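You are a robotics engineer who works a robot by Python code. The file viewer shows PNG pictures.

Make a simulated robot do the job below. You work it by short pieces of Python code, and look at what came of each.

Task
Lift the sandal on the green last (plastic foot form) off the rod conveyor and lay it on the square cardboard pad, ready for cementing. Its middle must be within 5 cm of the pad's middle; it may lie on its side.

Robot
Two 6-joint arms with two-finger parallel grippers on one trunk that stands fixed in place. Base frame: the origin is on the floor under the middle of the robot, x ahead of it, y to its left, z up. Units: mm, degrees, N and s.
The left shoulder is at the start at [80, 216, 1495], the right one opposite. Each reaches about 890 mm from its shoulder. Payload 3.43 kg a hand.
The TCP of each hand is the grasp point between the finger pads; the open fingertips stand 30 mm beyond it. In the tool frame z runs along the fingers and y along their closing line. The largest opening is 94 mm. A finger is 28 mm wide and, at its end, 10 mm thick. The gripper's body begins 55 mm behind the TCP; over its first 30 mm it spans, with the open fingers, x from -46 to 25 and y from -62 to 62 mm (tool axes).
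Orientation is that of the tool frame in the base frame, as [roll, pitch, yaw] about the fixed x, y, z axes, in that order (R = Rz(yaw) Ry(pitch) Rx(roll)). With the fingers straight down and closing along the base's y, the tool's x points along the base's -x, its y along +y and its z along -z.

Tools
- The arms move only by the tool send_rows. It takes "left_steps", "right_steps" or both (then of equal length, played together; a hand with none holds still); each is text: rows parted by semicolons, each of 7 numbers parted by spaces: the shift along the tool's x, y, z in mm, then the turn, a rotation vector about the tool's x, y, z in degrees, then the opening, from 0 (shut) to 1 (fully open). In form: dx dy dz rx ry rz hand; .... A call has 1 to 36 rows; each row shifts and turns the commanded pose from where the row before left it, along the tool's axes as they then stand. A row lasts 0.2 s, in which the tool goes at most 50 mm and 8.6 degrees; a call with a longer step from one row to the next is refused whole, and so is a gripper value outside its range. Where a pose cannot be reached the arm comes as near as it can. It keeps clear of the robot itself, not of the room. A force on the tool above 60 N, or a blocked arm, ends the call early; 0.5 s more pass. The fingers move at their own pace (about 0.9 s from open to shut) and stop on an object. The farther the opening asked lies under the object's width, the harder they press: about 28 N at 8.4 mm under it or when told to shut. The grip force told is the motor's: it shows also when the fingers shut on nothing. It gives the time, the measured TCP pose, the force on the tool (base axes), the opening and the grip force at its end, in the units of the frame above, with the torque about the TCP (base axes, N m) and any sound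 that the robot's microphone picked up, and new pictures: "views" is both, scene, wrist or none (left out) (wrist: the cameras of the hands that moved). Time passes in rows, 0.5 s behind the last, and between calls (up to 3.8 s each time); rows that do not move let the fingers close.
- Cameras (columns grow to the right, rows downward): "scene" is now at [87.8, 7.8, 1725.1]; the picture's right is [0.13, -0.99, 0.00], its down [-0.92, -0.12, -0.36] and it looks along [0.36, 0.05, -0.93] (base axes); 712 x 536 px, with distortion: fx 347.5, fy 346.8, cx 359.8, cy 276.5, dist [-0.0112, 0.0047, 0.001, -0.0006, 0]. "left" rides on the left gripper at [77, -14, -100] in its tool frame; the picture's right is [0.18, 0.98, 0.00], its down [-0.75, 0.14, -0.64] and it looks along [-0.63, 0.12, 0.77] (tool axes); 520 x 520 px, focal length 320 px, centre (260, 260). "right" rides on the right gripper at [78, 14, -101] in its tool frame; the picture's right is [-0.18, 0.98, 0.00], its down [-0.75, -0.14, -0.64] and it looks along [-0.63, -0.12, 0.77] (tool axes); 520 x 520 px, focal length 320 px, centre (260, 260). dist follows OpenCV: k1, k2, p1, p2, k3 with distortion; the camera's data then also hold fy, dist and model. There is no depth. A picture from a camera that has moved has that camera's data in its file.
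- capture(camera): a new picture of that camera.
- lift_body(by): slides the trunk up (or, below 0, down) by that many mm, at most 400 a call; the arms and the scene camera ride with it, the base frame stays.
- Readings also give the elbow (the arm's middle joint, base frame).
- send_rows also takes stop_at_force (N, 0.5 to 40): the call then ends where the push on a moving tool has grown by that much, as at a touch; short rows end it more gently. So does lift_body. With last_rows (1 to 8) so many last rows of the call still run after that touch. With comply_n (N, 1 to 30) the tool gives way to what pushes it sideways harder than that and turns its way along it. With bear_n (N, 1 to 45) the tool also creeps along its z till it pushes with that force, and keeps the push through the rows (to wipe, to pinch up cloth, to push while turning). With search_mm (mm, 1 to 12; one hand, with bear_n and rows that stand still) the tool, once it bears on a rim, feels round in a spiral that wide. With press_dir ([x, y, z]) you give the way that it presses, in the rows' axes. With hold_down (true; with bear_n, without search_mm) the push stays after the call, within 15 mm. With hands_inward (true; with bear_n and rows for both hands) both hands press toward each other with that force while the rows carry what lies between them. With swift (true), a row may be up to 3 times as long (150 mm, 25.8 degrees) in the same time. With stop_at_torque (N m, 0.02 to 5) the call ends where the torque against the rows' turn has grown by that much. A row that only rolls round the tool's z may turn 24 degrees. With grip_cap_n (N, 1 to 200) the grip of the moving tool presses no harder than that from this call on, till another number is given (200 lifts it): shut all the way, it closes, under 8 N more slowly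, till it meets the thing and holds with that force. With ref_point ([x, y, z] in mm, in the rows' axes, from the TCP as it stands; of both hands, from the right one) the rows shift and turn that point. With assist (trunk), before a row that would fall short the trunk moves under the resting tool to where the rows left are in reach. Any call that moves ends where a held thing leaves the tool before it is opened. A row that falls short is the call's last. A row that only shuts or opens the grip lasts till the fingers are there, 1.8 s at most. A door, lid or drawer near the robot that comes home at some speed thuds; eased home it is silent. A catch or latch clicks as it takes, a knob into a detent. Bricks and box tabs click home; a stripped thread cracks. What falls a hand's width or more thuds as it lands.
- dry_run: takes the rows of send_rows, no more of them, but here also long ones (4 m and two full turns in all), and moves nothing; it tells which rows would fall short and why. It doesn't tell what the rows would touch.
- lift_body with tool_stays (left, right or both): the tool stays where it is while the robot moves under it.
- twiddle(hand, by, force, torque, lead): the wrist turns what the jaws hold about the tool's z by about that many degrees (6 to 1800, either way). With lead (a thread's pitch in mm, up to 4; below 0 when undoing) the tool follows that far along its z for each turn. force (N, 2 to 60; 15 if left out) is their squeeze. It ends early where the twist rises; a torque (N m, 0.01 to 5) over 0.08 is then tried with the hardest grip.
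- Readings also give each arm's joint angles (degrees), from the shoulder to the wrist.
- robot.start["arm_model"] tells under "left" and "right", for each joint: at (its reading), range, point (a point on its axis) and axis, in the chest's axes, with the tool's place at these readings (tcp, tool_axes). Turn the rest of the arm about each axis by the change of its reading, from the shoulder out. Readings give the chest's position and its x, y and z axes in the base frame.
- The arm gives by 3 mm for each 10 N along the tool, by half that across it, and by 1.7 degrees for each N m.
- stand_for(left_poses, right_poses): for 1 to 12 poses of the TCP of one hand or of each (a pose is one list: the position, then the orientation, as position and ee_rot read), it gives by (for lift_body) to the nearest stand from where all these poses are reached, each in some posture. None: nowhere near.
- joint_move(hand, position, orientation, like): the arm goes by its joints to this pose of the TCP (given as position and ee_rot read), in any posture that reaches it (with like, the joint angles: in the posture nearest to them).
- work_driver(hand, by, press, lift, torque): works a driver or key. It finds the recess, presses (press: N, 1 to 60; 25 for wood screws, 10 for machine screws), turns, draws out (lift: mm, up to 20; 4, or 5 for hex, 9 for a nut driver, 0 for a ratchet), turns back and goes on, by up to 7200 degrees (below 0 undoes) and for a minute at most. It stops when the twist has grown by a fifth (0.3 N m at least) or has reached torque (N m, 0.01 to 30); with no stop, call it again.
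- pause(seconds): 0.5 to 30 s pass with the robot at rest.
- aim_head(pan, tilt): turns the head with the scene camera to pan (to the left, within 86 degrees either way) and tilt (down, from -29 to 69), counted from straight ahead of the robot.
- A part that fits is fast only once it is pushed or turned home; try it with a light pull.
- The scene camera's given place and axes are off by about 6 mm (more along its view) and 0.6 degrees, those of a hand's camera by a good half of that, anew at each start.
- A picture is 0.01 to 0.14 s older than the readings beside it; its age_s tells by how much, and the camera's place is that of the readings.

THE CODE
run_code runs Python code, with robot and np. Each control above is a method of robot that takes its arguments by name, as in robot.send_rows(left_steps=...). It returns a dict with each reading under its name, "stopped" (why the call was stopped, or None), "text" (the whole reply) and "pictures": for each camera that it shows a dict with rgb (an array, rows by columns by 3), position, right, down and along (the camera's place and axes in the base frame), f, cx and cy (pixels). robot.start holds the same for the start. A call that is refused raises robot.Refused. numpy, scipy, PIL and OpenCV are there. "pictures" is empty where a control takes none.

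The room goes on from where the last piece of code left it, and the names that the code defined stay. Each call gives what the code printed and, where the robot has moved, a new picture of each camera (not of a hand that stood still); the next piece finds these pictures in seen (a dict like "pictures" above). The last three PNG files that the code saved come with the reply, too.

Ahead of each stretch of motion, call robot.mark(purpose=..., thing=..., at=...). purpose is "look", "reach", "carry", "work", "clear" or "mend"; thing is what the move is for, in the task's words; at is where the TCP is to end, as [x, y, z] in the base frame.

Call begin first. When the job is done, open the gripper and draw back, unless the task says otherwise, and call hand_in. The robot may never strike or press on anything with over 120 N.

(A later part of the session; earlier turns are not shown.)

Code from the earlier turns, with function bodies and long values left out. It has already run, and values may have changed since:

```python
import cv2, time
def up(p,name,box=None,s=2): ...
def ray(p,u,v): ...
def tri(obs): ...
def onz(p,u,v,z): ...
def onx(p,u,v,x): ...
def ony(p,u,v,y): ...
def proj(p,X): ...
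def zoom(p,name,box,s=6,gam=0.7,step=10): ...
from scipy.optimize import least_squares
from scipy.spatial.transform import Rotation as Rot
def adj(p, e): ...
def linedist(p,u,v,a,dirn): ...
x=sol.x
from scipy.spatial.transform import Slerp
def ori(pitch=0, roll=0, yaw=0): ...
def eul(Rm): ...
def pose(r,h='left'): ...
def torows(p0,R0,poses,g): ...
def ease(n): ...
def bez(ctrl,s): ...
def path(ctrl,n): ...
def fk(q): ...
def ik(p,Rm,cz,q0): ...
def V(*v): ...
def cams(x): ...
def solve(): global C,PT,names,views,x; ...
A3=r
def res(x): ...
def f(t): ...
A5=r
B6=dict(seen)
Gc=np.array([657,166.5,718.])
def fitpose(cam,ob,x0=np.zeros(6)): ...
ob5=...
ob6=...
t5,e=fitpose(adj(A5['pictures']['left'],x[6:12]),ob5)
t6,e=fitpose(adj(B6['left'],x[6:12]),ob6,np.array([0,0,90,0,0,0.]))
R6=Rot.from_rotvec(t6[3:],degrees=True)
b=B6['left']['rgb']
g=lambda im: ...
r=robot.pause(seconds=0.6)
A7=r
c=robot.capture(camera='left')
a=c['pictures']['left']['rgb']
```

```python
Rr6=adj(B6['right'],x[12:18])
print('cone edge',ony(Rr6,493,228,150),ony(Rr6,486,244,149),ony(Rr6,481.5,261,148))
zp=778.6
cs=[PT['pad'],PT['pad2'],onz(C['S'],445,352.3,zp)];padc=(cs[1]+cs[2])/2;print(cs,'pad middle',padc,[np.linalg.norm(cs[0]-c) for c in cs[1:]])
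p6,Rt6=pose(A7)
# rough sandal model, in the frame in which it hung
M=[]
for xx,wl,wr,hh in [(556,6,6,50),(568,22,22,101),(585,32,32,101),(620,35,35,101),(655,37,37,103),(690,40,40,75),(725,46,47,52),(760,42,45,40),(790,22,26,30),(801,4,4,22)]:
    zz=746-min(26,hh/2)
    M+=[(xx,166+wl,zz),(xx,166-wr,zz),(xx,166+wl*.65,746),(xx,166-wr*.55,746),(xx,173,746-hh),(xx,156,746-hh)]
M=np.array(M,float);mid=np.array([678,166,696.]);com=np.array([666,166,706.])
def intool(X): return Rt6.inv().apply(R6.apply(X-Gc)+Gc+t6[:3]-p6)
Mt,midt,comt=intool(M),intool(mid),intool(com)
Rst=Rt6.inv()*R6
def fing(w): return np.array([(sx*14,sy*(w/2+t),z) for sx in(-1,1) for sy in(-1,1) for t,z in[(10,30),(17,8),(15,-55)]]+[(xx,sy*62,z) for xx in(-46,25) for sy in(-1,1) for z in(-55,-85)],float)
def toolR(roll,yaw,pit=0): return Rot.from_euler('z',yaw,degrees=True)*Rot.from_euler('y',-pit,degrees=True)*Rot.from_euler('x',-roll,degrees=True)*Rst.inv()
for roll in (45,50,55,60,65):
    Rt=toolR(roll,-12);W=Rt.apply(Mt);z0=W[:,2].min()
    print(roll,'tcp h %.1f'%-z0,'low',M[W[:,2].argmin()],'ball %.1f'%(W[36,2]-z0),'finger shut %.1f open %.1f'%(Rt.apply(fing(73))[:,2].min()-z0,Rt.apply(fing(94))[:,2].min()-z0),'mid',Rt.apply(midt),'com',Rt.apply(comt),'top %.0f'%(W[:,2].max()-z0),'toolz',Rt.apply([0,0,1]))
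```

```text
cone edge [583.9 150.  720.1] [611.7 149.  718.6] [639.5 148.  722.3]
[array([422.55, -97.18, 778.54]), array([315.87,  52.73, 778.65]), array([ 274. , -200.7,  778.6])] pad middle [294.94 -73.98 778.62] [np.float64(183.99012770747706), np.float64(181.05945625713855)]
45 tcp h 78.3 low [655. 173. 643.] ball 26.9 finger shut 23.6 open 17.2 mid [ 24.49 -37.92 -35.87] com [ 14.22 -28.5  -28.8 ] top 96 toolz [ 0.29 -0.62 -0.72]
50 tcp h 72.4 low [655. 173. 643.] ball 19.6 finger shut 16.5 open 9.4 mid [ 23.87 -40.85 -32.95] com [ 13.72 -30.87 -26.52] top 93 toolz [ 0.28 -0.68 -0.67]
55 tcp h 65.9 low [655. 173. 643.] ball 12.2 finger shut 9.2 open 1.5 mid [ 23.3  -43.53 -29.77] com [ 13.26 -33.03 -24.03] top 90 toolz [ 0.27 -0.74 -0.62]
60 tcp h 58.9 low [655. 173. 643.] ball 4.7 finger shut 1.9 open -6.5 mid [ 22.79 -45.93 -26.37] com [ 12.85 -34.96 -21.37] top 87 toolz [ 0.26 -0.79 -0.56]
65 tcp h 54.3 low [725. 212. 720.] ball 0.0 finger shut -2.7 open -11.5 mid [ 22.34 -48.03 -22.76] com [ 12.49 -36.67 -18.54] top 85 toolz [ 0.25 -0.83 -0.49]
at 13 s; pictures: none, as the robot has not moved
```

```python
zoom(seen['scene'],'a.png',(260,290,340,360),10,0.8)
zoom(A3['pictures']['scene'],'b.png',(260,290,340,360),10,0.8)
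S3=adj(A3['pictures']['scene'],x[0:6])
print('cap',tri([(C['S'],299,329),(S3,289.7,316.5)]),'foot',tri([(C['S'],296,345),(S3,287,334)]),onz(C['S'],296,343,776))
Rf=toolR(53,-12);pf=np.array([269.5,-42.5,864.])
def carry(n):
    sl=Slerp([0,1],Rot.concatenate([Rt6,Rf]));out=[]
    for s in ease(n):
        p=bez([p6,[590,160,872],[490,90,900],[350,-10,880],[280,-40,882],pf],s)
        a=1-(1-s)**1.7
        out.append((p,sl(a)))
    return out
def boxd(Q,lo,hi): return np.linalg.norm(np.maximum(0,np.maximum(np.array(lo)-Q,Q-np.array(hi))),axis=-1)
OB={'hood':([464,-900,1113],[1200,900,1400]),'bench':([165,-900,700],[425,900,779]),'box':([185,236,776],[400,440,865]),'bottle':([245,185,776],[290,228,865]),'rhand':([345,-184,946],[420,-60,1200]),'rcam':([275,-125,1055],[315,-88,1100]),'blue':([555,-165,700],[805,-65,753])}
def check(ps,q,cz,w=73,held=True):
    for p,Rm in ps:
        q,P,e=ik(p,Rm,cz,q)
        parts=[(np.linspace(P[4],P[5],12),40),(np.linspace(P[3],P[4],4),55),(p+Rm.apply(fing(w)),0),(p+Rm.apply([[77,-14,-100]]),25),(p+Rm.apply([[0,yy,zz] for yy in(-25,25) for zz in(-100,-130)]),38)]
        if held: parts.append((p+Rm.apply(Mt),0))
        print(p.round(0),q.round(0),{k:int(min((boxd(Q,*b)-rad).min() for Q,rad in parts)) for k,b in OB.items()})
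pc_=carry(20);check(pc_,A7['left_joint angles'],1445)
rows=torows(p6,Rt6,pc_,0);print(rows);print(robot.dry_run(left_steps=rows)['text'])
```

```text
cap (array([301.9, 212.5, 719.3]), [0.8, 0.8]) foot (array([256.7, 212.5, 714.3]), [0.6, 0.6]) [251.2 201.2 776. ]
[645. 169. 828.] [ -6.  22.   0.  54.  -3. -46.   8.] {'hood': 43, 'bench': 117, 'box': 127, 'bottle': 145, 'rhand': 196, 'rcam': 224, 'blue': 190}
[639. 168. 833.] [ -5.  20.   0.  57.  -1. -48.   6.] {'hood': 43, 'bench': 117, 'box': 122, 'bottle': 142, 'rhand': 199, 'rcam': 227, 'blue': 191}
[628. 164. 840.] [ -5.  18.   0.  62.   3. -51.   4.] {'hood': 41, 'bench': 116, 'box': 115, 'bottle': 138, 'rhand': 203, 'rcam': 230, 'blue': 189}
[613. 158. 848.] [ -4.  15.   0.  68.   7. -54.   2.] {'hood': 38, 'bench': 101, 'box': 106, 'bottle': 134, 'rhand': 207, 'rcam': 233, 'blue': 185}
[592. 149. 857.] [ -4.  11.   0.  74.  11. -58.   0.] {'hood': 34, 'bench': 83, 'box': 99, 'bottle': 131, 'rhand': 196, 'rcam': 235, 'blue': 174}
[567. 135. 865.] [ -4.   7.   0.  81.  16. -61.  -0.] {'hood': 30, 'bench': 63, 'box': 96, 'bottle': 129, 'rhand': 176, 'rcam': 237, 'blue': 155}
[536. 117. 873.] [ -5.   3.   0.  87.  20. -63.   0.] {'hood': 28, 'bench': 32, 'box': 100, 'bottle': 127, 'rhand': 151, 'rcam': 238, 'blue': 133}
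[502.  95. 878.] [ -6.  -2.   0.  92.  23. -64.   1.] {'hood': 38, 'bench': 7, 'box': 87, 'bottle': 116, 'rhand': 123, 'rcam': 220, 'blue': 120}
[465.  72. 882.] [ -9.  -7.   0.  97.  27. -64.   3.] {'hood': 61, 'bench': 14, 'box': 87, 'bottle': 106, 'rhand': 99, 'rcam': 188, 'blue': 123}
[427.  48. 883.] [-13. -11.   0. 101.  29. -62.   5.] {'hood': 90, 'bench': 19, 'box': 103, 'bottle': 107, 'rhand': 71, 'rcam': 158, 'blue': 126}
[391.  25. 883.] [-17. -16.   0. 103.  32. -59.   7.] {'hood': 121, 'bench': 22, 'box': 115, 'bottle': 92, 'rhand': 50, 'rcam': 136, 'blue': 120}
[358.   5. 882.] [-22. -19.   0. 105.  34. -55.  10.] {'hood': 150, 'bench': 24, 'box': 124, 'bottle': 90, 'rhand': 38, 'rcam': 121, 'blue': 121}
[330. -12. 880.] [-27. -22.   0. 105.  35. -50.  12.] {'hood': 171, 'bench': 25, 'box': 131, 'bottle': 91, 'rhand': 33, 'rcam': 112, 'blue': 130}
[308. -24. 877.] [-31. -24.   0. 105.  36. -46.  14.] {'hood': 189, 'bench': 25, 'box': 137, 'bottle': 94, 'rhand': 36, 'rcam': 104, 'blue': 141}
[292. -33. 874.] [-35. -25.   0. 105.  37. -43.  16.] {'hood': 203, 'bench': 24, 'box': 139, 'bottle': 96, 'rhand': 41, 'rcam': 101, 'blue': 151}
[281. -38. 872.] [-37. -26.   0. 105.  37. -40.  17.] {'hood': 213, 'bench': 22, 'box': 137, 'bottle': 97, 'rhand': 48, 'rcam': 101, 'blue': 158}
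[275. -41. 869.] [-39. -26.   0. 104.  38. -39.  17.] {'hood': 220, 'bench': 20, 'box': 135, 'bottle': 97, 'rhand': 53, 'rcam': 102, 'blue': 162}
[271. -42. 866.] [-39. -26.   0. 104.  38. -38.  17.] {'hood': 224, 'bench': 18, 'box': 133, 'bottle': 96, 'rhand': 55, 'rcam': 103, 'blue': 163}
[270. -42. 865.] [-40. -26.   0. 103.  38. -37.  17.] {'hood': 226, 'bench': 17, 'box': 132, 'bottle': 96, 'rhand': 57, 'rcam': 105, 'blue': 163}
[270. -42. 864.] [-40. -26.   0. 103.  39. -37.  17.] {'hood': 227, 'bench': 16, 'box': 132, 'bottle': 95, 'rhand': 57, 'rcam': 105, 'blue': 163}
1.00 -0.36 -2.47 0.56 0.13 -0.14 0.000; 3.15 -1.43 -7.08 1.58 0.37 -0.40 0.000; 5.90 -3.53 -11.10 2.44 0.57 -0.62 0.000; 9.56 -6.92 -14.24 3.13 0.73 -0.80 0.000; 14.23 -11.42 -16.10 3.64 0.85 -0.93 0.000; 19.70 -16.41 -16.33 3.98 0.93 -1.02 0.000; 25.44 -21.06 -14.83 4.14 0.96 -1.06 0.000; 30.68 -24.46 -11.85 4.14 0.96 -1.06 0.000; 34.59 -26.00 -8.01 3.99 0.93 -1.02 0.000; 36.48 -25.45 -4.06 3.72 0.87 -0.95 0.000; 36.00 -23.01 -0.72 3.35 0.78 -0.86 0.000; 33.24 -19.23 1.60 2.91 0.68 -0.74 0.000; 28.66 -14.77 2.80 2.42 0.56 -0.62 0.000; 23.01 -10.28 3.10 1.91 0.44 -0.49 0.000; 17.13 -6.25 2.87 1.42 0.33 -0.36 0.000; 11.74 -3.03 2.43 0.96 0.22 -0.25 0.000; 7.35 -0.79 1.98 0.58 0.13 -0.15 0.000; 4.13 0.43 1.54 0.28 0.07 -0.07 0.000; 1.99 0.73 1.03 0.09 0.02 -0.02 0.000; 0.58 0.34 0.38 0.01 0.00 -0.00 0.000
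every row is in reach
at 13 s; pictures: scene, a.png, b.png
```

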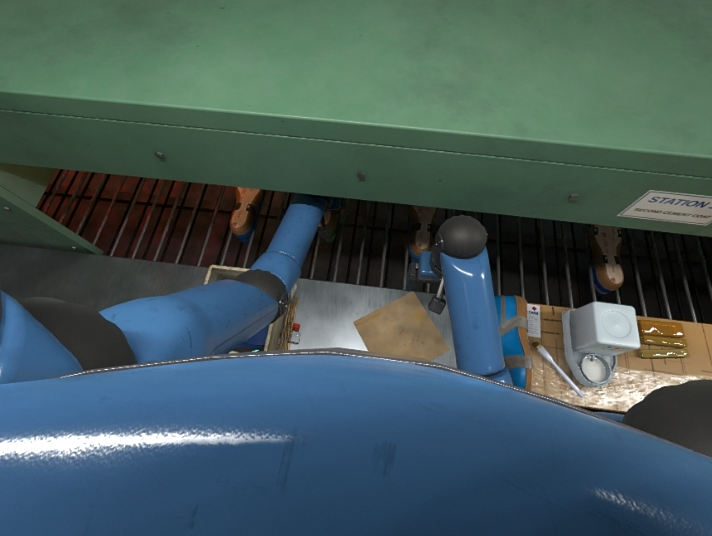

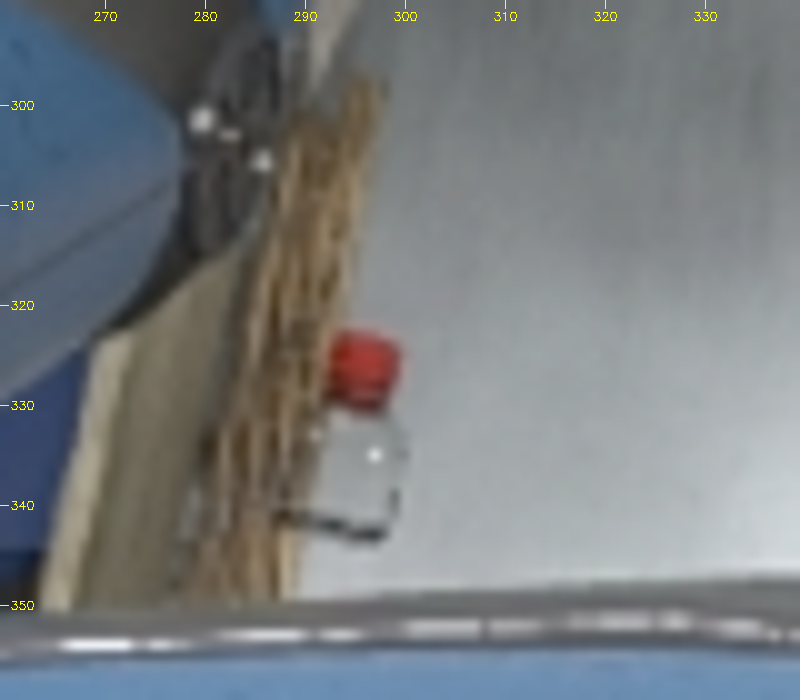

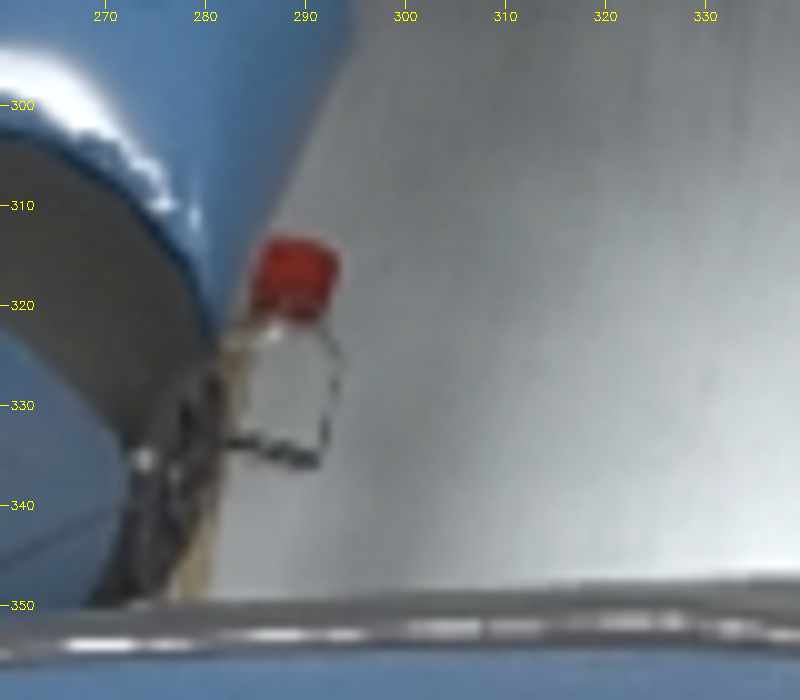

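```python
def carry(n):
    sl=Slerp([0,1],Rot.concatenate([Rt6,Rf]));out=[]
    for s in ease(n):
        p=bez([p6,[600,160,880],[505,105,935],[350,10,885],[280,-38,878],pf],s)
        out.append((p,sl(1-(1-s)**2.6)))
    return out
pc_=carry(24);check(pc_,A7['left_joint angles'],1445)
rows=torows(p6,Rt6,pc_,0);print(rows);print(robot.dry_run(left_steps=rows)['text'])
print((pf+Rf.apply(Mt)).min(0),(pf+Rf.apply(Mt)).max(0),pf+Rf.apply([77,-14,-100]))
```

```text
[646. 169. 828.] [ -6.  22.   0.  54.  -3. -46.   8.] {'hood': 43, 'bench': 117, 'box': 128, 'bottle': 146, 'rhand': 196, 'rcam': 224, 'blue': 190}
[642. 168. 832.] [ -5.  21.   0.  56.  -0. -47.   6.] {'hood': 42, 'bench': 119, 'box': 124, 'bottle': 144, 'rhand': 199, 'rcam': 227, 'blue': 191}
[636. 166. 838.] [ -4.  19.   0.  59.   4. -50.   3.] {'hood': 40, 'bench': 120, 'box': 120, 'bottle': 142, 'rhand': 204, 'rcam': 231, 'blue': 190}
[627. 163. 846.] [ -3.  17.   0.  64.   8. -53.  -0.] {'hood': 36, 'bench': 115, 'box': 114, 'bottle': 140, 'rhand': 210, 'rcam': 236, 'blue': 189}
[615. 158. 855.] [ -2.  15.   0.  68.  13. -57.  -2.] {'hood': 33, 'bench': 104, 'box': 107, 'bottle': 137, 'rhand': 213, 'rcam': 241, 'blue': 182}
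[599. 151. 865.] [ -1.  13.   0.  73.  18. -60.  -4.] {'hood': 29, 'bench': 91, 'box': 102, 'bottle': 135, 'rhand': 206, 'rcam': 245, 'blue': 170}
[579. 142. 875.] [ -0.  10.   0.  78.  23. -64.  -5.] {'hood': 24, 'bench': 74, 'box': 98, 'bottle': 134, 'rhand': 194, 'rcam': 247, 'blue': 156}
[555. 129. 883.] [ -0.   6.   0.  83.  27. -67.  -5.] {'hood': 21, 'bench': 51, 'box': 97, 'bottle': 132, 'rhand': 175, 'rcam': 249, 'blue': 142}
[528. 114. 890.] [ -1.   3.   0.  88.  31. -69.  -5.] {'hood': 20, 'bench': 31, 'box': 100, 'bottle': 129, 'rhand': 155, 'rcam': 249, 'blue': 130}
[498.  97. 895.] [ -2.  -1.   0.  93.  34. -70.  -4.] {'hood': 31, 'bench': 32, 'box': 85, 'bottle': 117, 'rhand': 127, 'rcam': 225, 'blue': 128}
[466.  78. 897.] [ -3.  -6.   0.  97.  37. -69.  -3.] {'hood': 52, 'bench': 37, 'box': 81, 'bottle': 106, 'rhand': 98, 'rcam': 199, 'blue': 136}
[433.  59. 896.] [ -6. -10.   0. 100.  39. -68.  -2.] {'hood': 78, 'bench': 39, 'box': 91, 'bottle': 101, 'rhand': 75, 'rcam': 172, 'blue': 139}
[402.  40. 894.] [-10. -14.   0. 102.  41. -65.  -1.] {'hood': 105, 'bench': 39, 'box': 101, 'bottle': 92, 'rhand': 58, 'rcam': 150, 'blue': 132}
[372.  22. 891.] [-14. -18.   0. 104.  42. -61.   1.] {'hood': 132, 'bench': 38, 'box': 107, 'bottle': 83, 'rhand': 43, 'rcam': 135, 'blue': 128}
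[346.   5. 886.] [-19. -21.   0. 105.  43. -56.   3.] {'hood': 155, 'bench': 35, 'box': 115, 'bottle': 80, 'rhand': 33, 'rcam': 127, 'blue': 131}
[324.  -9. 882.] [-24. -23.   0. 105.  43. -52.   5.] {'hood': 174, 'bench': 32, 'box': 122, 'bottle': 82, 'rhand': 31, 'rcam': 117, 'blue': 137}
[306. -20. 878.] [-28. -24.   0. 105.  42. -47.   8.] {'hood': 190, 'bench': 29, 'box': 128, 'bottle': 86, 'rhand': 43, 'rcam': 109, 'blue': 144}
[293. -28. 875.] [-32. -25.   0. 105.  41. -44.  11.] {'hood': 202, 'bench': 26, 'box': 134, 'bottle': 90, 'rhand': 45, 'rcam': 107, 'blue': 151}
[283. -35. 872.] [-35. -26.   0. 104.  40. -41.  13.] {'hood': 212, 'bench': 23, 'box': 134, 'bottle': 92, 'rhand': 49, 'rcam': 105, 'blue': 157}
[277. -38. 869.] [-37. -26.   0. 104.  39. -39.  15.] {'hood': 218, 'bench': 21, 'box': 133, 'bottle': 94, 'rhand': 52, 'rcam': 104, 'blue': 160}
[273. -41. 867.] [-39. -26.   0. 104.  39. -38.  16.] {'hood': 223, 'bench': 19, 'box': 133, 'bottle': 95, 'rhand': 55, 'rcam': 104, 'blue': 162}
[271. -42. 865.] [-39. -26.   0. 103.  39. -38.  17.] {'hood': 225, 'bench': 17, 'box': 132, 'bottle': 95, 'rhand': 56, 'rcam': 104, 'blue': 163}
[270. -42. 864.] [-40. -26.   0. 103.  39. -37.  17.] {'hood': 227, 'bench': 16, 'box': 132, 'bottle': 95, 'rhand': 57, 'rcam': 105, 'blue': 163}
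[270. -42. 864.] [-40. -26.   0. 103.  39. -37.  17.] {'hood': 227, 'bench': 16, 'box': 132, 'bottle': 95, 'rhand': 57, 'rcam': 105, 'blue': 163}
0.37 -0.24 -1.78 0.59 0.14 -0.15 0.000; 1.21 -0.88 -5.19 1.68 0.39 -0.43 0.000; 2.40 -2.03 -8.36 2.60 0.61 -0.67 0.000; 4.19 -3.92 -11.16 3.32 0.77 -0.85 0.000; 6.77 -6.58 -13.29 3.83 0.89 -0.98 0.000; 10.21 -9.83 -14.39 4.12 0.96 -1.05 0.000; 14.42 -13.27 -14.19 4.22 0.98 -1.08 0.000; 19.08 -16.40 -12.63 4.14 0.96 -1.06 0.000; 23.75 -18.75 -9.90 3.91 0.91 -1.00 0.000; 27.88 -20.01 -6.40 3.56 0.83 -0.91 0.000; 30.95 -20.07 -2.67 3.14 0.73 -0.80 0.000; 32.57 -19.05 0.75 2.67 0.62 -0.68 0.000; 32.56 -17.21 3.47 2.18 0.51 -0.56 0.000; 30.93 -14.86 5.27 1.72 0.40 -0.44 0.000; 27.92 -12.28 6.11 1.29 0.30 -0.33 0.000; 23.93 -9.70 6.12 0.92 0.21 -0.23 0.000; 19.43 -7.26 5.55 0.61 0.14 -0.16 0.000; 14.90 -5.06 4.65 0.38 0.09 -0.10 0.000; 10.74 -3.16 3.65 0.21 0.05 -0.05 0.000; 7.23 -1.65 2.71 0.10 0.02 -0.03 0.000; 4.52 -0.56 1.91 0.04 0.01 -0.01 0.000; 2.57 0.07 1.26 0.01 0.00 -0.00 0.000; 1.27 0.26 0.72 0.00 0.00 -0.00 0.000; 0.38 0.13 0.24 0.00 0.00 -0.00 0.000
every row is in reach
[ 172.43 -127.5   795.44] [421.96 -14.35 886.92] [167.09  10.64 917.03]
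at 13 s; pictures: scene
```

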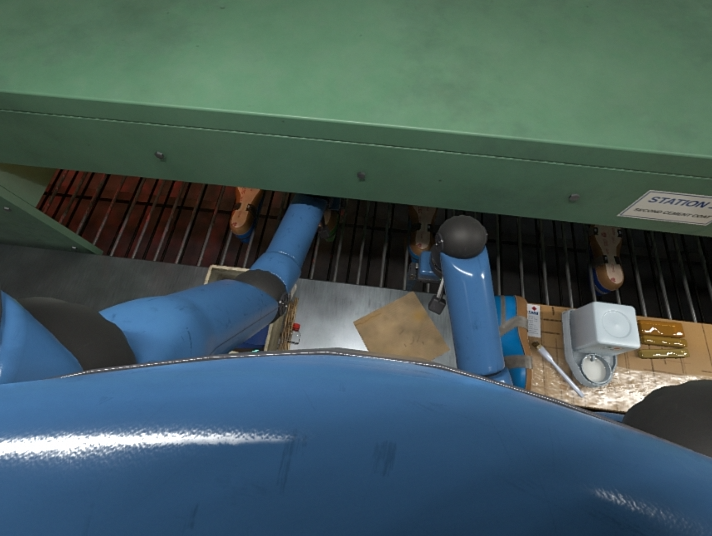

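```python
for a_,b_ in [((360.5,192.3),(360.5,134)),((557.5,213),(610.5,158.5)),((173.3,173),(127,112)),((598.5,229),(657.5,182.7))]:
    print('hood',tri([(C['S'],*a_),(C['Sb'],*b_)]))
for xx in (455,465,475):print(onx(C['S'],330,209.5,xx),onx(C['Sb'],330,164,xx))
pf=np.array([269.5,-42.5,867.])
def carry(n):
    sl=Slerp([0,1],Rot.concatenate([Rt6,Rf]));out=[]
    for s in ease(n):
        p=bez([p6,[600,160,862],[505,105,930],[350,10,888],[280,-38,880],pf],s)
        out.append((p,sl(1-(1-s)**2.8)))
    return out
OB['hood']=([466,-900,1110],[1200,900,1400])
pc_=carry(24);check(pc_,A7['left_joint angles'],1445)
rows=torows(p6,Rt6,pc_,0);print(robot.dry_run(left_steps=rows)['text'])
```

```text
hood (array([ 460.4,   50.2, 1195.3]), [0.1, 0.1])
hood (array([ 459.1, -299.5, 1195.4]), [0.2, 0.2])
hood (array([ 462. ,  399.5, 1195.9]), [0.1, 0.1])
hood (array([ 465.6, -400. , 1149.2]), [0.2, 0.2])
[ 455.   109.7 1136.5] [ 455.    99.  1130.9]
[ 465.   112.5 1120.7] [ 465.   101.6 1118.7]
[ 475.   115.3 1104.8] [ 475.   104.1 1106.5]
[646. 169. 827.] [ -6.  22.   0.  53.  -3. -46.   8.] {'hood': 41, 'bench': 117, 'box': 128, 'bottle': 146, 'rhand': 196, 'rcam': 225, 'blue': 190}
[642. 168. 830.] [ -5.  21.   0.  55.  -0. -47.   5.] {'hood': 40, 'bench': 117, 'box': 124, 'bottle': 144, 'rhand': 199, 'rcam': 228, 'blue': 190}
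[636. 166. 835.] [ -4.  20.   0.  58.   4. -49.   2.] {'hood': 39, 'bench': 118, 'box': 119, 'bottle': 142, 'rhand': 204, 'rcam': 232, 'blue': 189}
[627. 163. 841.] [ -3.  18.   0.  62.   9. -52.  -1.] {'hood': 37, 'bench': 114, 'box': 112, 'bottle': 139, 'rhand': 210, 'rcam': 237, 'blue': 187}
[615. 158. 849.] [ -2.  16.   0.  67.  15. -55.  -4.] {'hood': 35, 'bench': 103, 'box': 105, 'bottle': 136, 'rhand': 215, 'rcam': 242, 'blue': 181}
[599. 151. 858.] [ -1.  13.   0.  71.  20. -59.  -6.] {'hood': 32, 'bench': 89, 'box': 98, 'bottle': 134, 'rhand': 208, 'rcam': 247, 'blue': 167}
[579. 142. 867.] [  0.  10.   0.  76.  25. -63.  -7.] {'hood': 30, 'bench': 73, 'box': 92, 'bottle': 131, 'rhand': 196, 'rcam': 249, 'blue': 153}
[555. 129. 875.] [  0.   7.   0.  81.  29. -66.  -7.] {'hood': 27, 'bench': 49, 'box': 91, 'bottle': 129, 'rhand': 177, 'rcam': 250, 'blue': 138}
[528. 114. 883.] [  0.   3.   0.  86.  33. -68.  -7.] {'hood': 26, 'bench': 26, 'box': 95, 'bottle': 127, 'rhand': 156, 'rcam': 251, 'blue': 126}
[498.  97. 889.] [ -1.  -1.   0.  91.  36. -69.  -6.] {'hood': 36, 'bench': 27, 'box': 81, 'bottle': 113, 'rhand': 129, 'rcam': 229, 'blue': 125}
[466.  78. 892.] [ -3.  -6.   0.  95.  38. -69.  -5.] {'hood': 55, 'bench': 34, 'box': 77, 'bottle': 102, 'rhand': 99, 'rcam': 202, 'blue': 133}
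[433.  59. 893.] [ -5. -10.   0.  99.  40. -67.  -3.] {'hood': 79, 'bench': 37, 'box': 88, 'bottle': 98, 'rhand': 76, 'rcam': 174, 'blue': 136}
[402.  40. 893.] [ -9. -14.   0. 102.  42. -65.  -2.] {'hood': 106, 'bench': 39, 'box': 98, 'bottle': 91, 'rhand': 59, 'rcam': 152, 'blue': 131}
[372.  22. 890.] [-13. -18.   0. 103.  43. -61.   0.] {'hood': 133, 'bench': 38, 'box': 106, 'bottle': 82, 'rhand': 44, 'rcam': 136, 'blue': 128}
[346.   5. 887.] [-18. -21.   0. 105.  43. -56.   2.] {'hood': 154, 'bench': 37, 'box': 114, 'bottle': 79, 'rhand': 32, 'rcam': 127, 'blue': 131}
[324.  -9. 884.] [-23. -23.   0. 105.  43. -52.   5.] {'hood': 172, 'bench': 34, 'box': 122, 'bottle': 82, 'rhand': 30, 'rcam': 116, 'blue': 138}
[306. -20. 880.] [-28. -24.   0. 105.  42. -48.   8.] {'hood': 188, 'bench': 31, 'box': 129, 'bottle': 87, 'rhand': 41, 'rcam': 108, 'blue': 146}
[293. -28. 877.] [-32. -25.   0. 105.  41. -44.  11.] {'hood': 200, 'bench': 29, 'box': 134, 'bottle': 91, 'rhand': 45, 'rcam': 105, 'blue': 153}
[283. -35. 874.] [-35. -26.   0. 105.  40. -42.  14.] {'hood': 210, 'bench': 26, 'box': 135, 'bottle': 94, 'rhand': 49, 'rcam': 103, 'blue': 158}
[277. -38. 872.] [-37. -26.   0. 104.  39. -40.  15.] {'hood': 216, 'bench': 24, 'box': 135, 'bottle': 96, 'rhand': 51, 'rcam': 102, 'blue': 162}
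[273. -41. 870.] [-39. -26.   0. 104.  39. -39.  17.] {'hood': 221, 'bench': 22, 'box': 135, 'bottle': 97, 'rhand': 53, 'rcam': 102, 'blue': 164}
[271. -42. 868.] [-39. -26.   0. 104.  38. -38.  17.] {'hood': 223, 'bench': 20, 'box': 134, 'bottle': 97, 'rhand': 54, 'rcam': 102, 'blue': 165}
[270. -42. 867.] [-40. -26.   0. 104.  38. -38.  17.] {'hood': 225, 'bench': 19, 'box': 134, 'bottle': 97, 'rhand': 55, 'rcam': 103, 'blue': 165}
[270. -42. 867.] [-40. -26.   0. 104.  38. -38.  17.] {'hood': 225, 'bench': 19, 'box': 134, 'bottle': 97, 'rhand': 56, 'rcam': 103, 'blue': 165}
every row is in reach
at 13 s; pictures: scene
```

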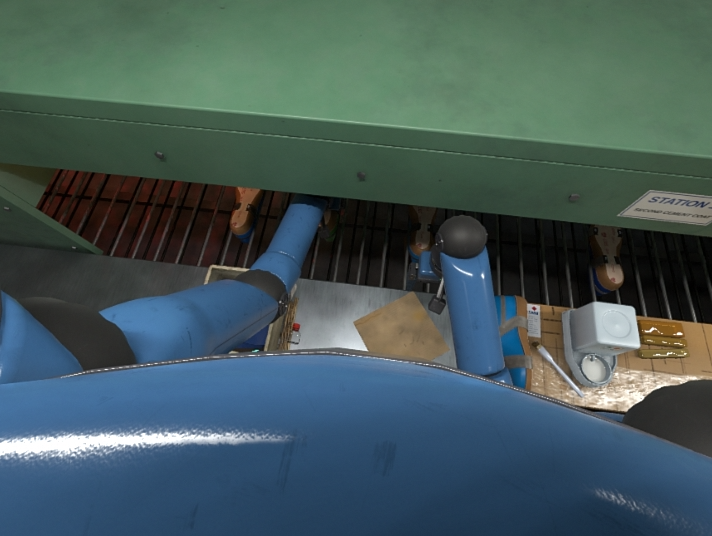

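```python
robot.mark(purpose="carry",thing="sandal on the green last",at=[269.5,-42.5,847])
r=robot.send_rows(left_steps=rows,views='both');print(r['stopped'],r['text']);A8=r
zoom(r['pictures']['left'],'a.png',(140,0,480,330),4,0.7,20)
zoom(r['pictures']['scene'],'b.png',(290,260,490,380),7,0.8,10)
```

```text
None time: 18.4
left_position: [269.0, -40.8, 867.2]
left_ee_rot: [-132.0, 16.0, -173.3]
left_ft_force: [-0.4, -0.2, -6.7]
left_moment: [0.15, 0.05, -0.04]
left_grip_width: 72.9
left_grip_force: 24.3
left_joint angles: [-39.2, -26.7, 0.0, 103.9, 38.7, -37.9, 16.2]
left_elbow: [-21.9, 299.2, 1104.2]
right_position: [371.2, -122.8, 976.7]
right_ee_rot: [180.0, 0.2, -180.0]
right_ft_force: [0.6, -0.3, 0.2]
right_moment: [0.0, -0.03, 0.0]
right_grip_width: 94.1
right_grip_force: 0.1
right_joint angles: [-17.9, -5.6, 0.0, 120.7, -0.1, -114.9, 17.8]
right_elbow: [81.4, -215.7, 1080.7]
left joints allow a turn about the tool's z of: [190.0, -150.0]
trunk travel left (down, up): [-776.0, 64.0]
chest position: [0.2, -0.2, 1444.9]
chest axes: [[1.0, 0.0, -0.0004], [0.0, 1.0, 0.0001], [0.0004, -0.0001, 1.0]]
head pan, tilt: [7.6, 68.8]
at 18 s; pictures: scene, left, a.png, b.png
```

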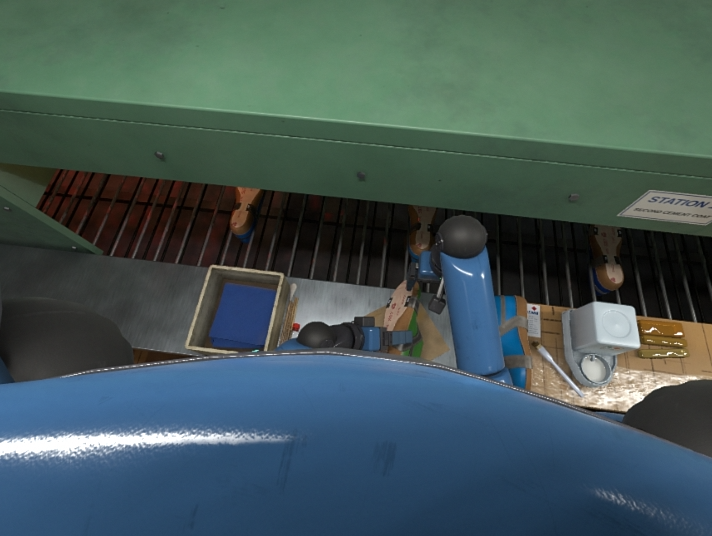

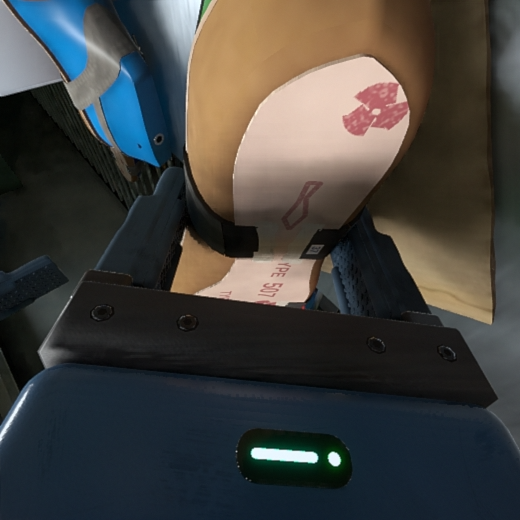

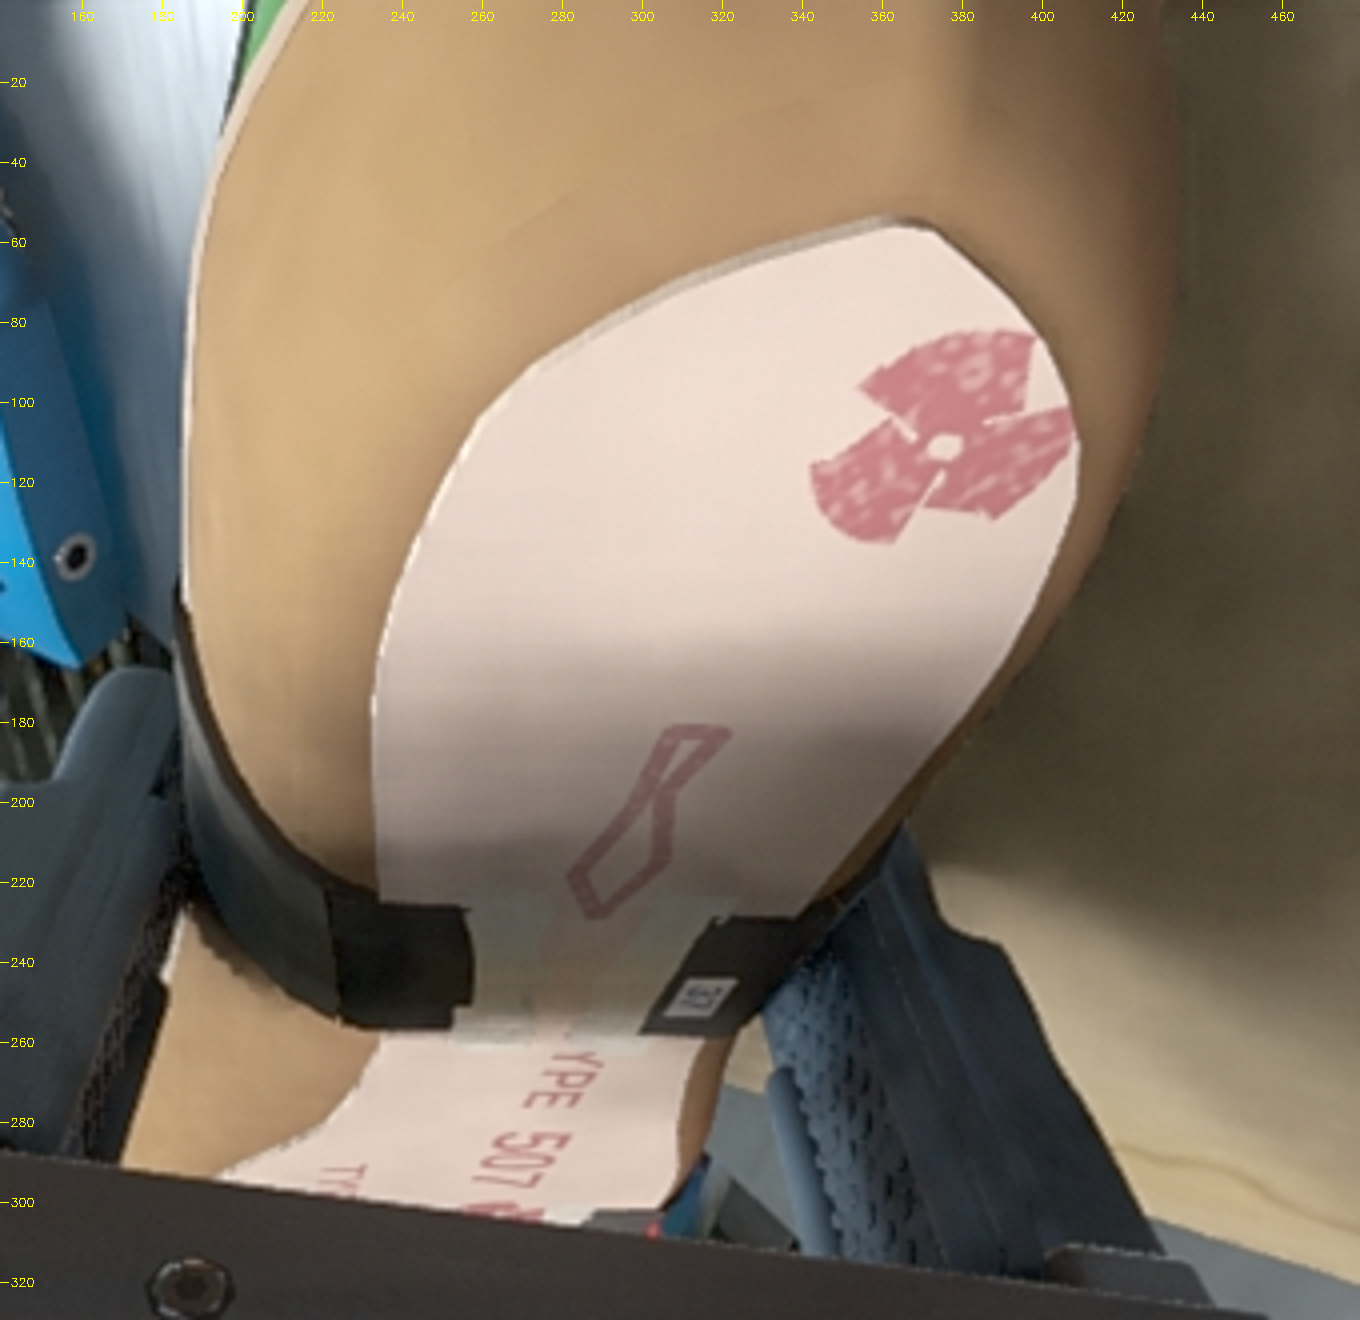

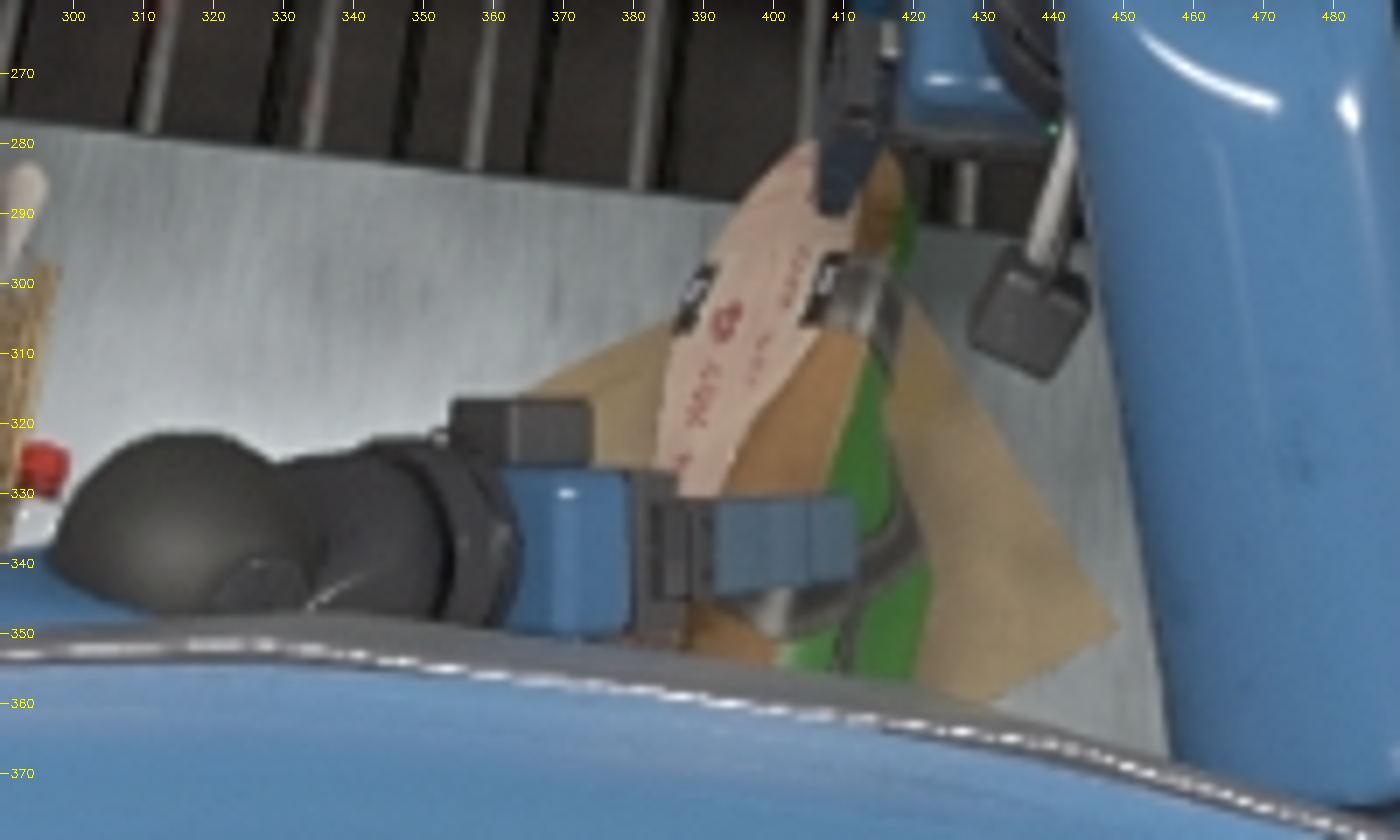

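```python
p8,Rt8=pose(A8)
ob8=dict(flower=(375.5,111),label=(315,248.7),dtip=(289,229.5),dtop=(315,180.7),sR=(257,226),sL=(318.3,228.5),sL2=(299.3,257.5))
Rg=Rt8*Rst;g0=p8+Rt8.apply(intool(Gc))-Gc
t8,e=fitpose(adj(A8['pictures']['left'],x[6:12]),ob8,np.r_[g0,Rg.as_rotvec(degrees=True)])
R8=Rot.from_rotvec(t8[3:],degrees=True);W=lambda X:R8.apply(X-Gc)+Gc+t8[:3]
print(e,eul(R8),'mid',W(mid),'cone',W(M[[10,28]]),'ball',W(M[36]),'finger',(p8+Rt8.apply(fing(94)))[:,2].min())
print('pad corner from hand',onz(adj(A8['pictures']['left'],x[6:12]),493,323,zp))
tgt=p8+np.array([3,1,-26])
ps=[(p8+(tgt-p8)*s,Rt8) for s in np.cumsum([4,4,3,2,2,2,1.5,1.5,1.5,1.5,1.5,1.5])/26]
r=robot.send_rows(left_steps=torows(p8,Rt8,ps,0),stop_at_force=2.5,views='both');print(r['stopped'],r['text']);A9=r
```

```text
0.7166687010255259 [-52.53  -1.37 -10.32] mid [294.57 -81.09 833.94] cone [[ 180.75  -97.18  794.73]
 [ 266.06 -114.32  795.6 ]] ball [349.73 -43.33 813.16] finger 803.3264590242069
pad corner from hand [316.6  51.6 778.6]
stopped in row 5 (left hand): the force on the tool changed by as much as was asked; the commanded pose now lies on the row's line, as far along as the tool got time: 19.8
left_position: [269.3, -38.9, 855.1]
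left_ee_rot: [-132.0, 15.9, -173.2]
left_ft_force: [0.3, 0.1, -6.1]
left_moment: [0.15, 0.12, -0.01]
left_grip_width: 72.9
left_grip_force: 24.3
left_joint angles: [-38.7, -26.1, 0.0, 101.5, 40.7, -36.9, 13.7]
left_elbow: [-21.1, 294.2, 1104.1]
right_position: [371.1, -122.9, 976.7]
right_ee_rot: [180.0, 0.2, -180.0]
right_ft_force: [1.3, 0.7, 0.1]
right_moment: [0.01, -0.02, 0.04]
right_grip_width: 94.1
right_grip_force: 0.2
right_joint angles: [-17.9, -5.6, 0.0, 120.7, -0.1, -114.9, 17.8]
right_elbow: [81.4, -215.7, 1080.7]
left joints allow a turn about the tool's z of: [180.0, -160.0]
trunk travel left (down, up): [-777.0, 63.0]
chest position: [0.1, -0.2, 1444.9]
chest axes: [[1.0, 0.0, -0.0004], [0.0, 1.0, 0.0001], [0.0004, -0.0001, 1.0]]
head pan, tilt: [7.6, 68.8]
stopped in row 5 (left hand): the force on the tool changed by as much as was asked; the commanded pose now lies on the row's line, as far along as the tool got
at 20 s; pictures: scene, left
```

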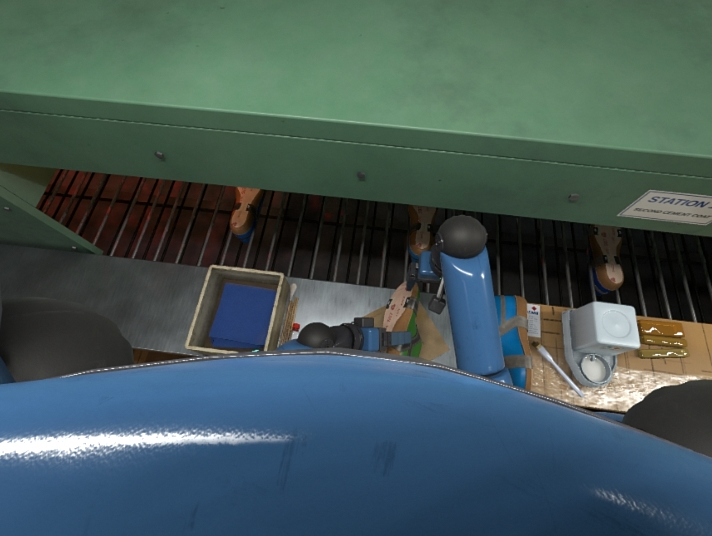

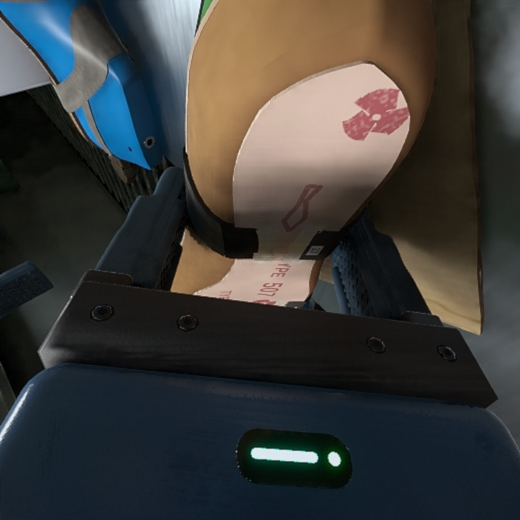

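```python
p9,Rt9=pose(A9)
ax=np.array([np.cos(np.radians(-10.3)),np.sin(np.radians(-10.3)),0]);piv=np.array([266,-112.5,780.])
ps=[]
for s in ease(5):
    Q=Rot.from_rotvec(-ax*6*s,degrees=True);ps.append((piv+Q.apply(p9-piv)+[0,0,-1.5*s],Q*Rt9))
print(ps[-1][0],'open finger lowest',(ps[-1][0]+ps[-1][1].apply(fing(94)))[:,2].min())
robot.mark(purpose="carry",thing="sandal on the green last",at=[float(v) for v in ps[-1][0].round(1)])
r=robot.send_rows(left_steps=torows(p9,Rt9,ps,0),stop_at_force=10);print(r['stopped'],r['left_position'],r['left_ee_rot'],r['left_ft_force'],r['left_moment'])
A10=r
if r['stopped'] is None:
    robot.mark(purpose="clear",thing="sandal on the green last",at=[float(v) for v in r['left_position']])
    r=robot.send_rows(left_steps='; '.join('0 0 0 0 0 0 %.2f'%v for v in (.76,.81,.86,.91,.96,1)),views='both');print(r['stopped'],r['text']);A11=r
```

```text
[270.63 -31.57 845.56] open finger lowest 780.3325345745901
None [271.9, -30.5, 847.2] [-125.9, 13.9, -171.7] [-0.6, -1.4, -3.8] [-0.08, 0.25, -0.01]
None time: 22.7
left_position: [270.5, -32.9, 849.6]
left_ee_rot: [-125.5, 14.0, -171.5]
left_ft_force: [-2.2, -4.0, 8.3]
left_mean force: [-0.52, -0.6, 2.29]
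left_moment: [-0.14, 0.1, 0.01]
left_grip_width: 92.4
left_grip_force: 0.1
left_joint angles: [-32.5, -25.8, 0.0, 96.8, 58.2, -37.8, -3.6]
left_elbow: [-23.9, 280.7, 1101.9]
right_position: [370.1, -122.3, 976.8]
right_ee_rot: [180.0, 0.3, -180.0]
right_ft_force: [0.5, -0.5, 0.4]
right_mean force: [0.12, 0.15, -0.05]
right_moment: [-0.01, -0.02, -0.01]
right_grip_width: 94.1
right_grip_force: 0.0
right_joint angles: [-17.9, -5.6, 0.0, 120.6, 0.0, -114.8, 17.8]
right_elbow: [81.4, -215.7, 1080.7]
left joints allow a turn about the tool's z of: [170.0, -170.0]
trunk travel left (down, up): [-777.0, 63.0]
chest position: [-2.0, -0.5, 1445.3]
chest axes: [[1.0, -0.0001, 0.0007], [0.0001, 1.0, 0.0003], [-0.0007, -0.0003, 1.0]]
head pan, tilt: [7.6, 68.8]
at 23 s; pictures: scene, left
```

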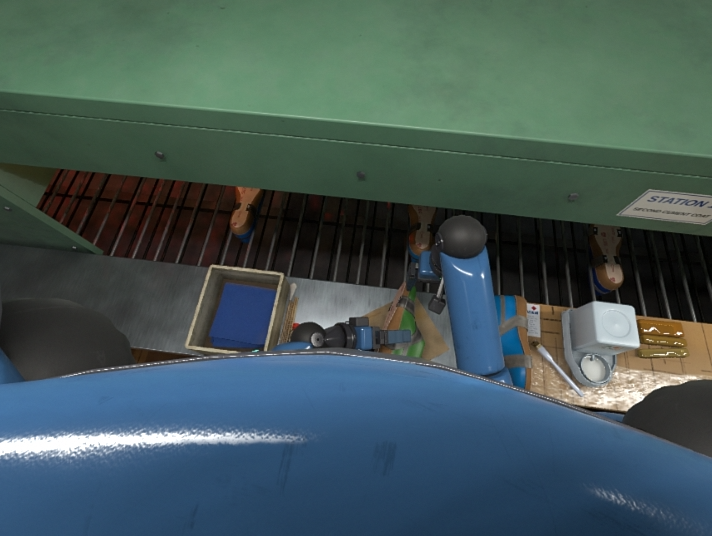

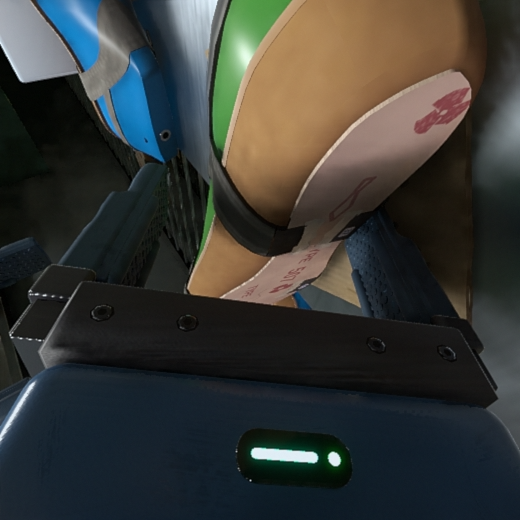

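```python
B11=dict(seen)
zoom(B11['left'],'a.png',(160,0,520,340),4,0.55,20)
zoom(B11['scene'],'b.png',(290,260,490,380),7,0.8,10)
c=robot.capture(camera='right');zoom(c['pictures']['right'],'c.png',(0,0,520,300),3,0.7,20)
```

```text
at 23 s; pictures: a.png, b.png, c.png
```

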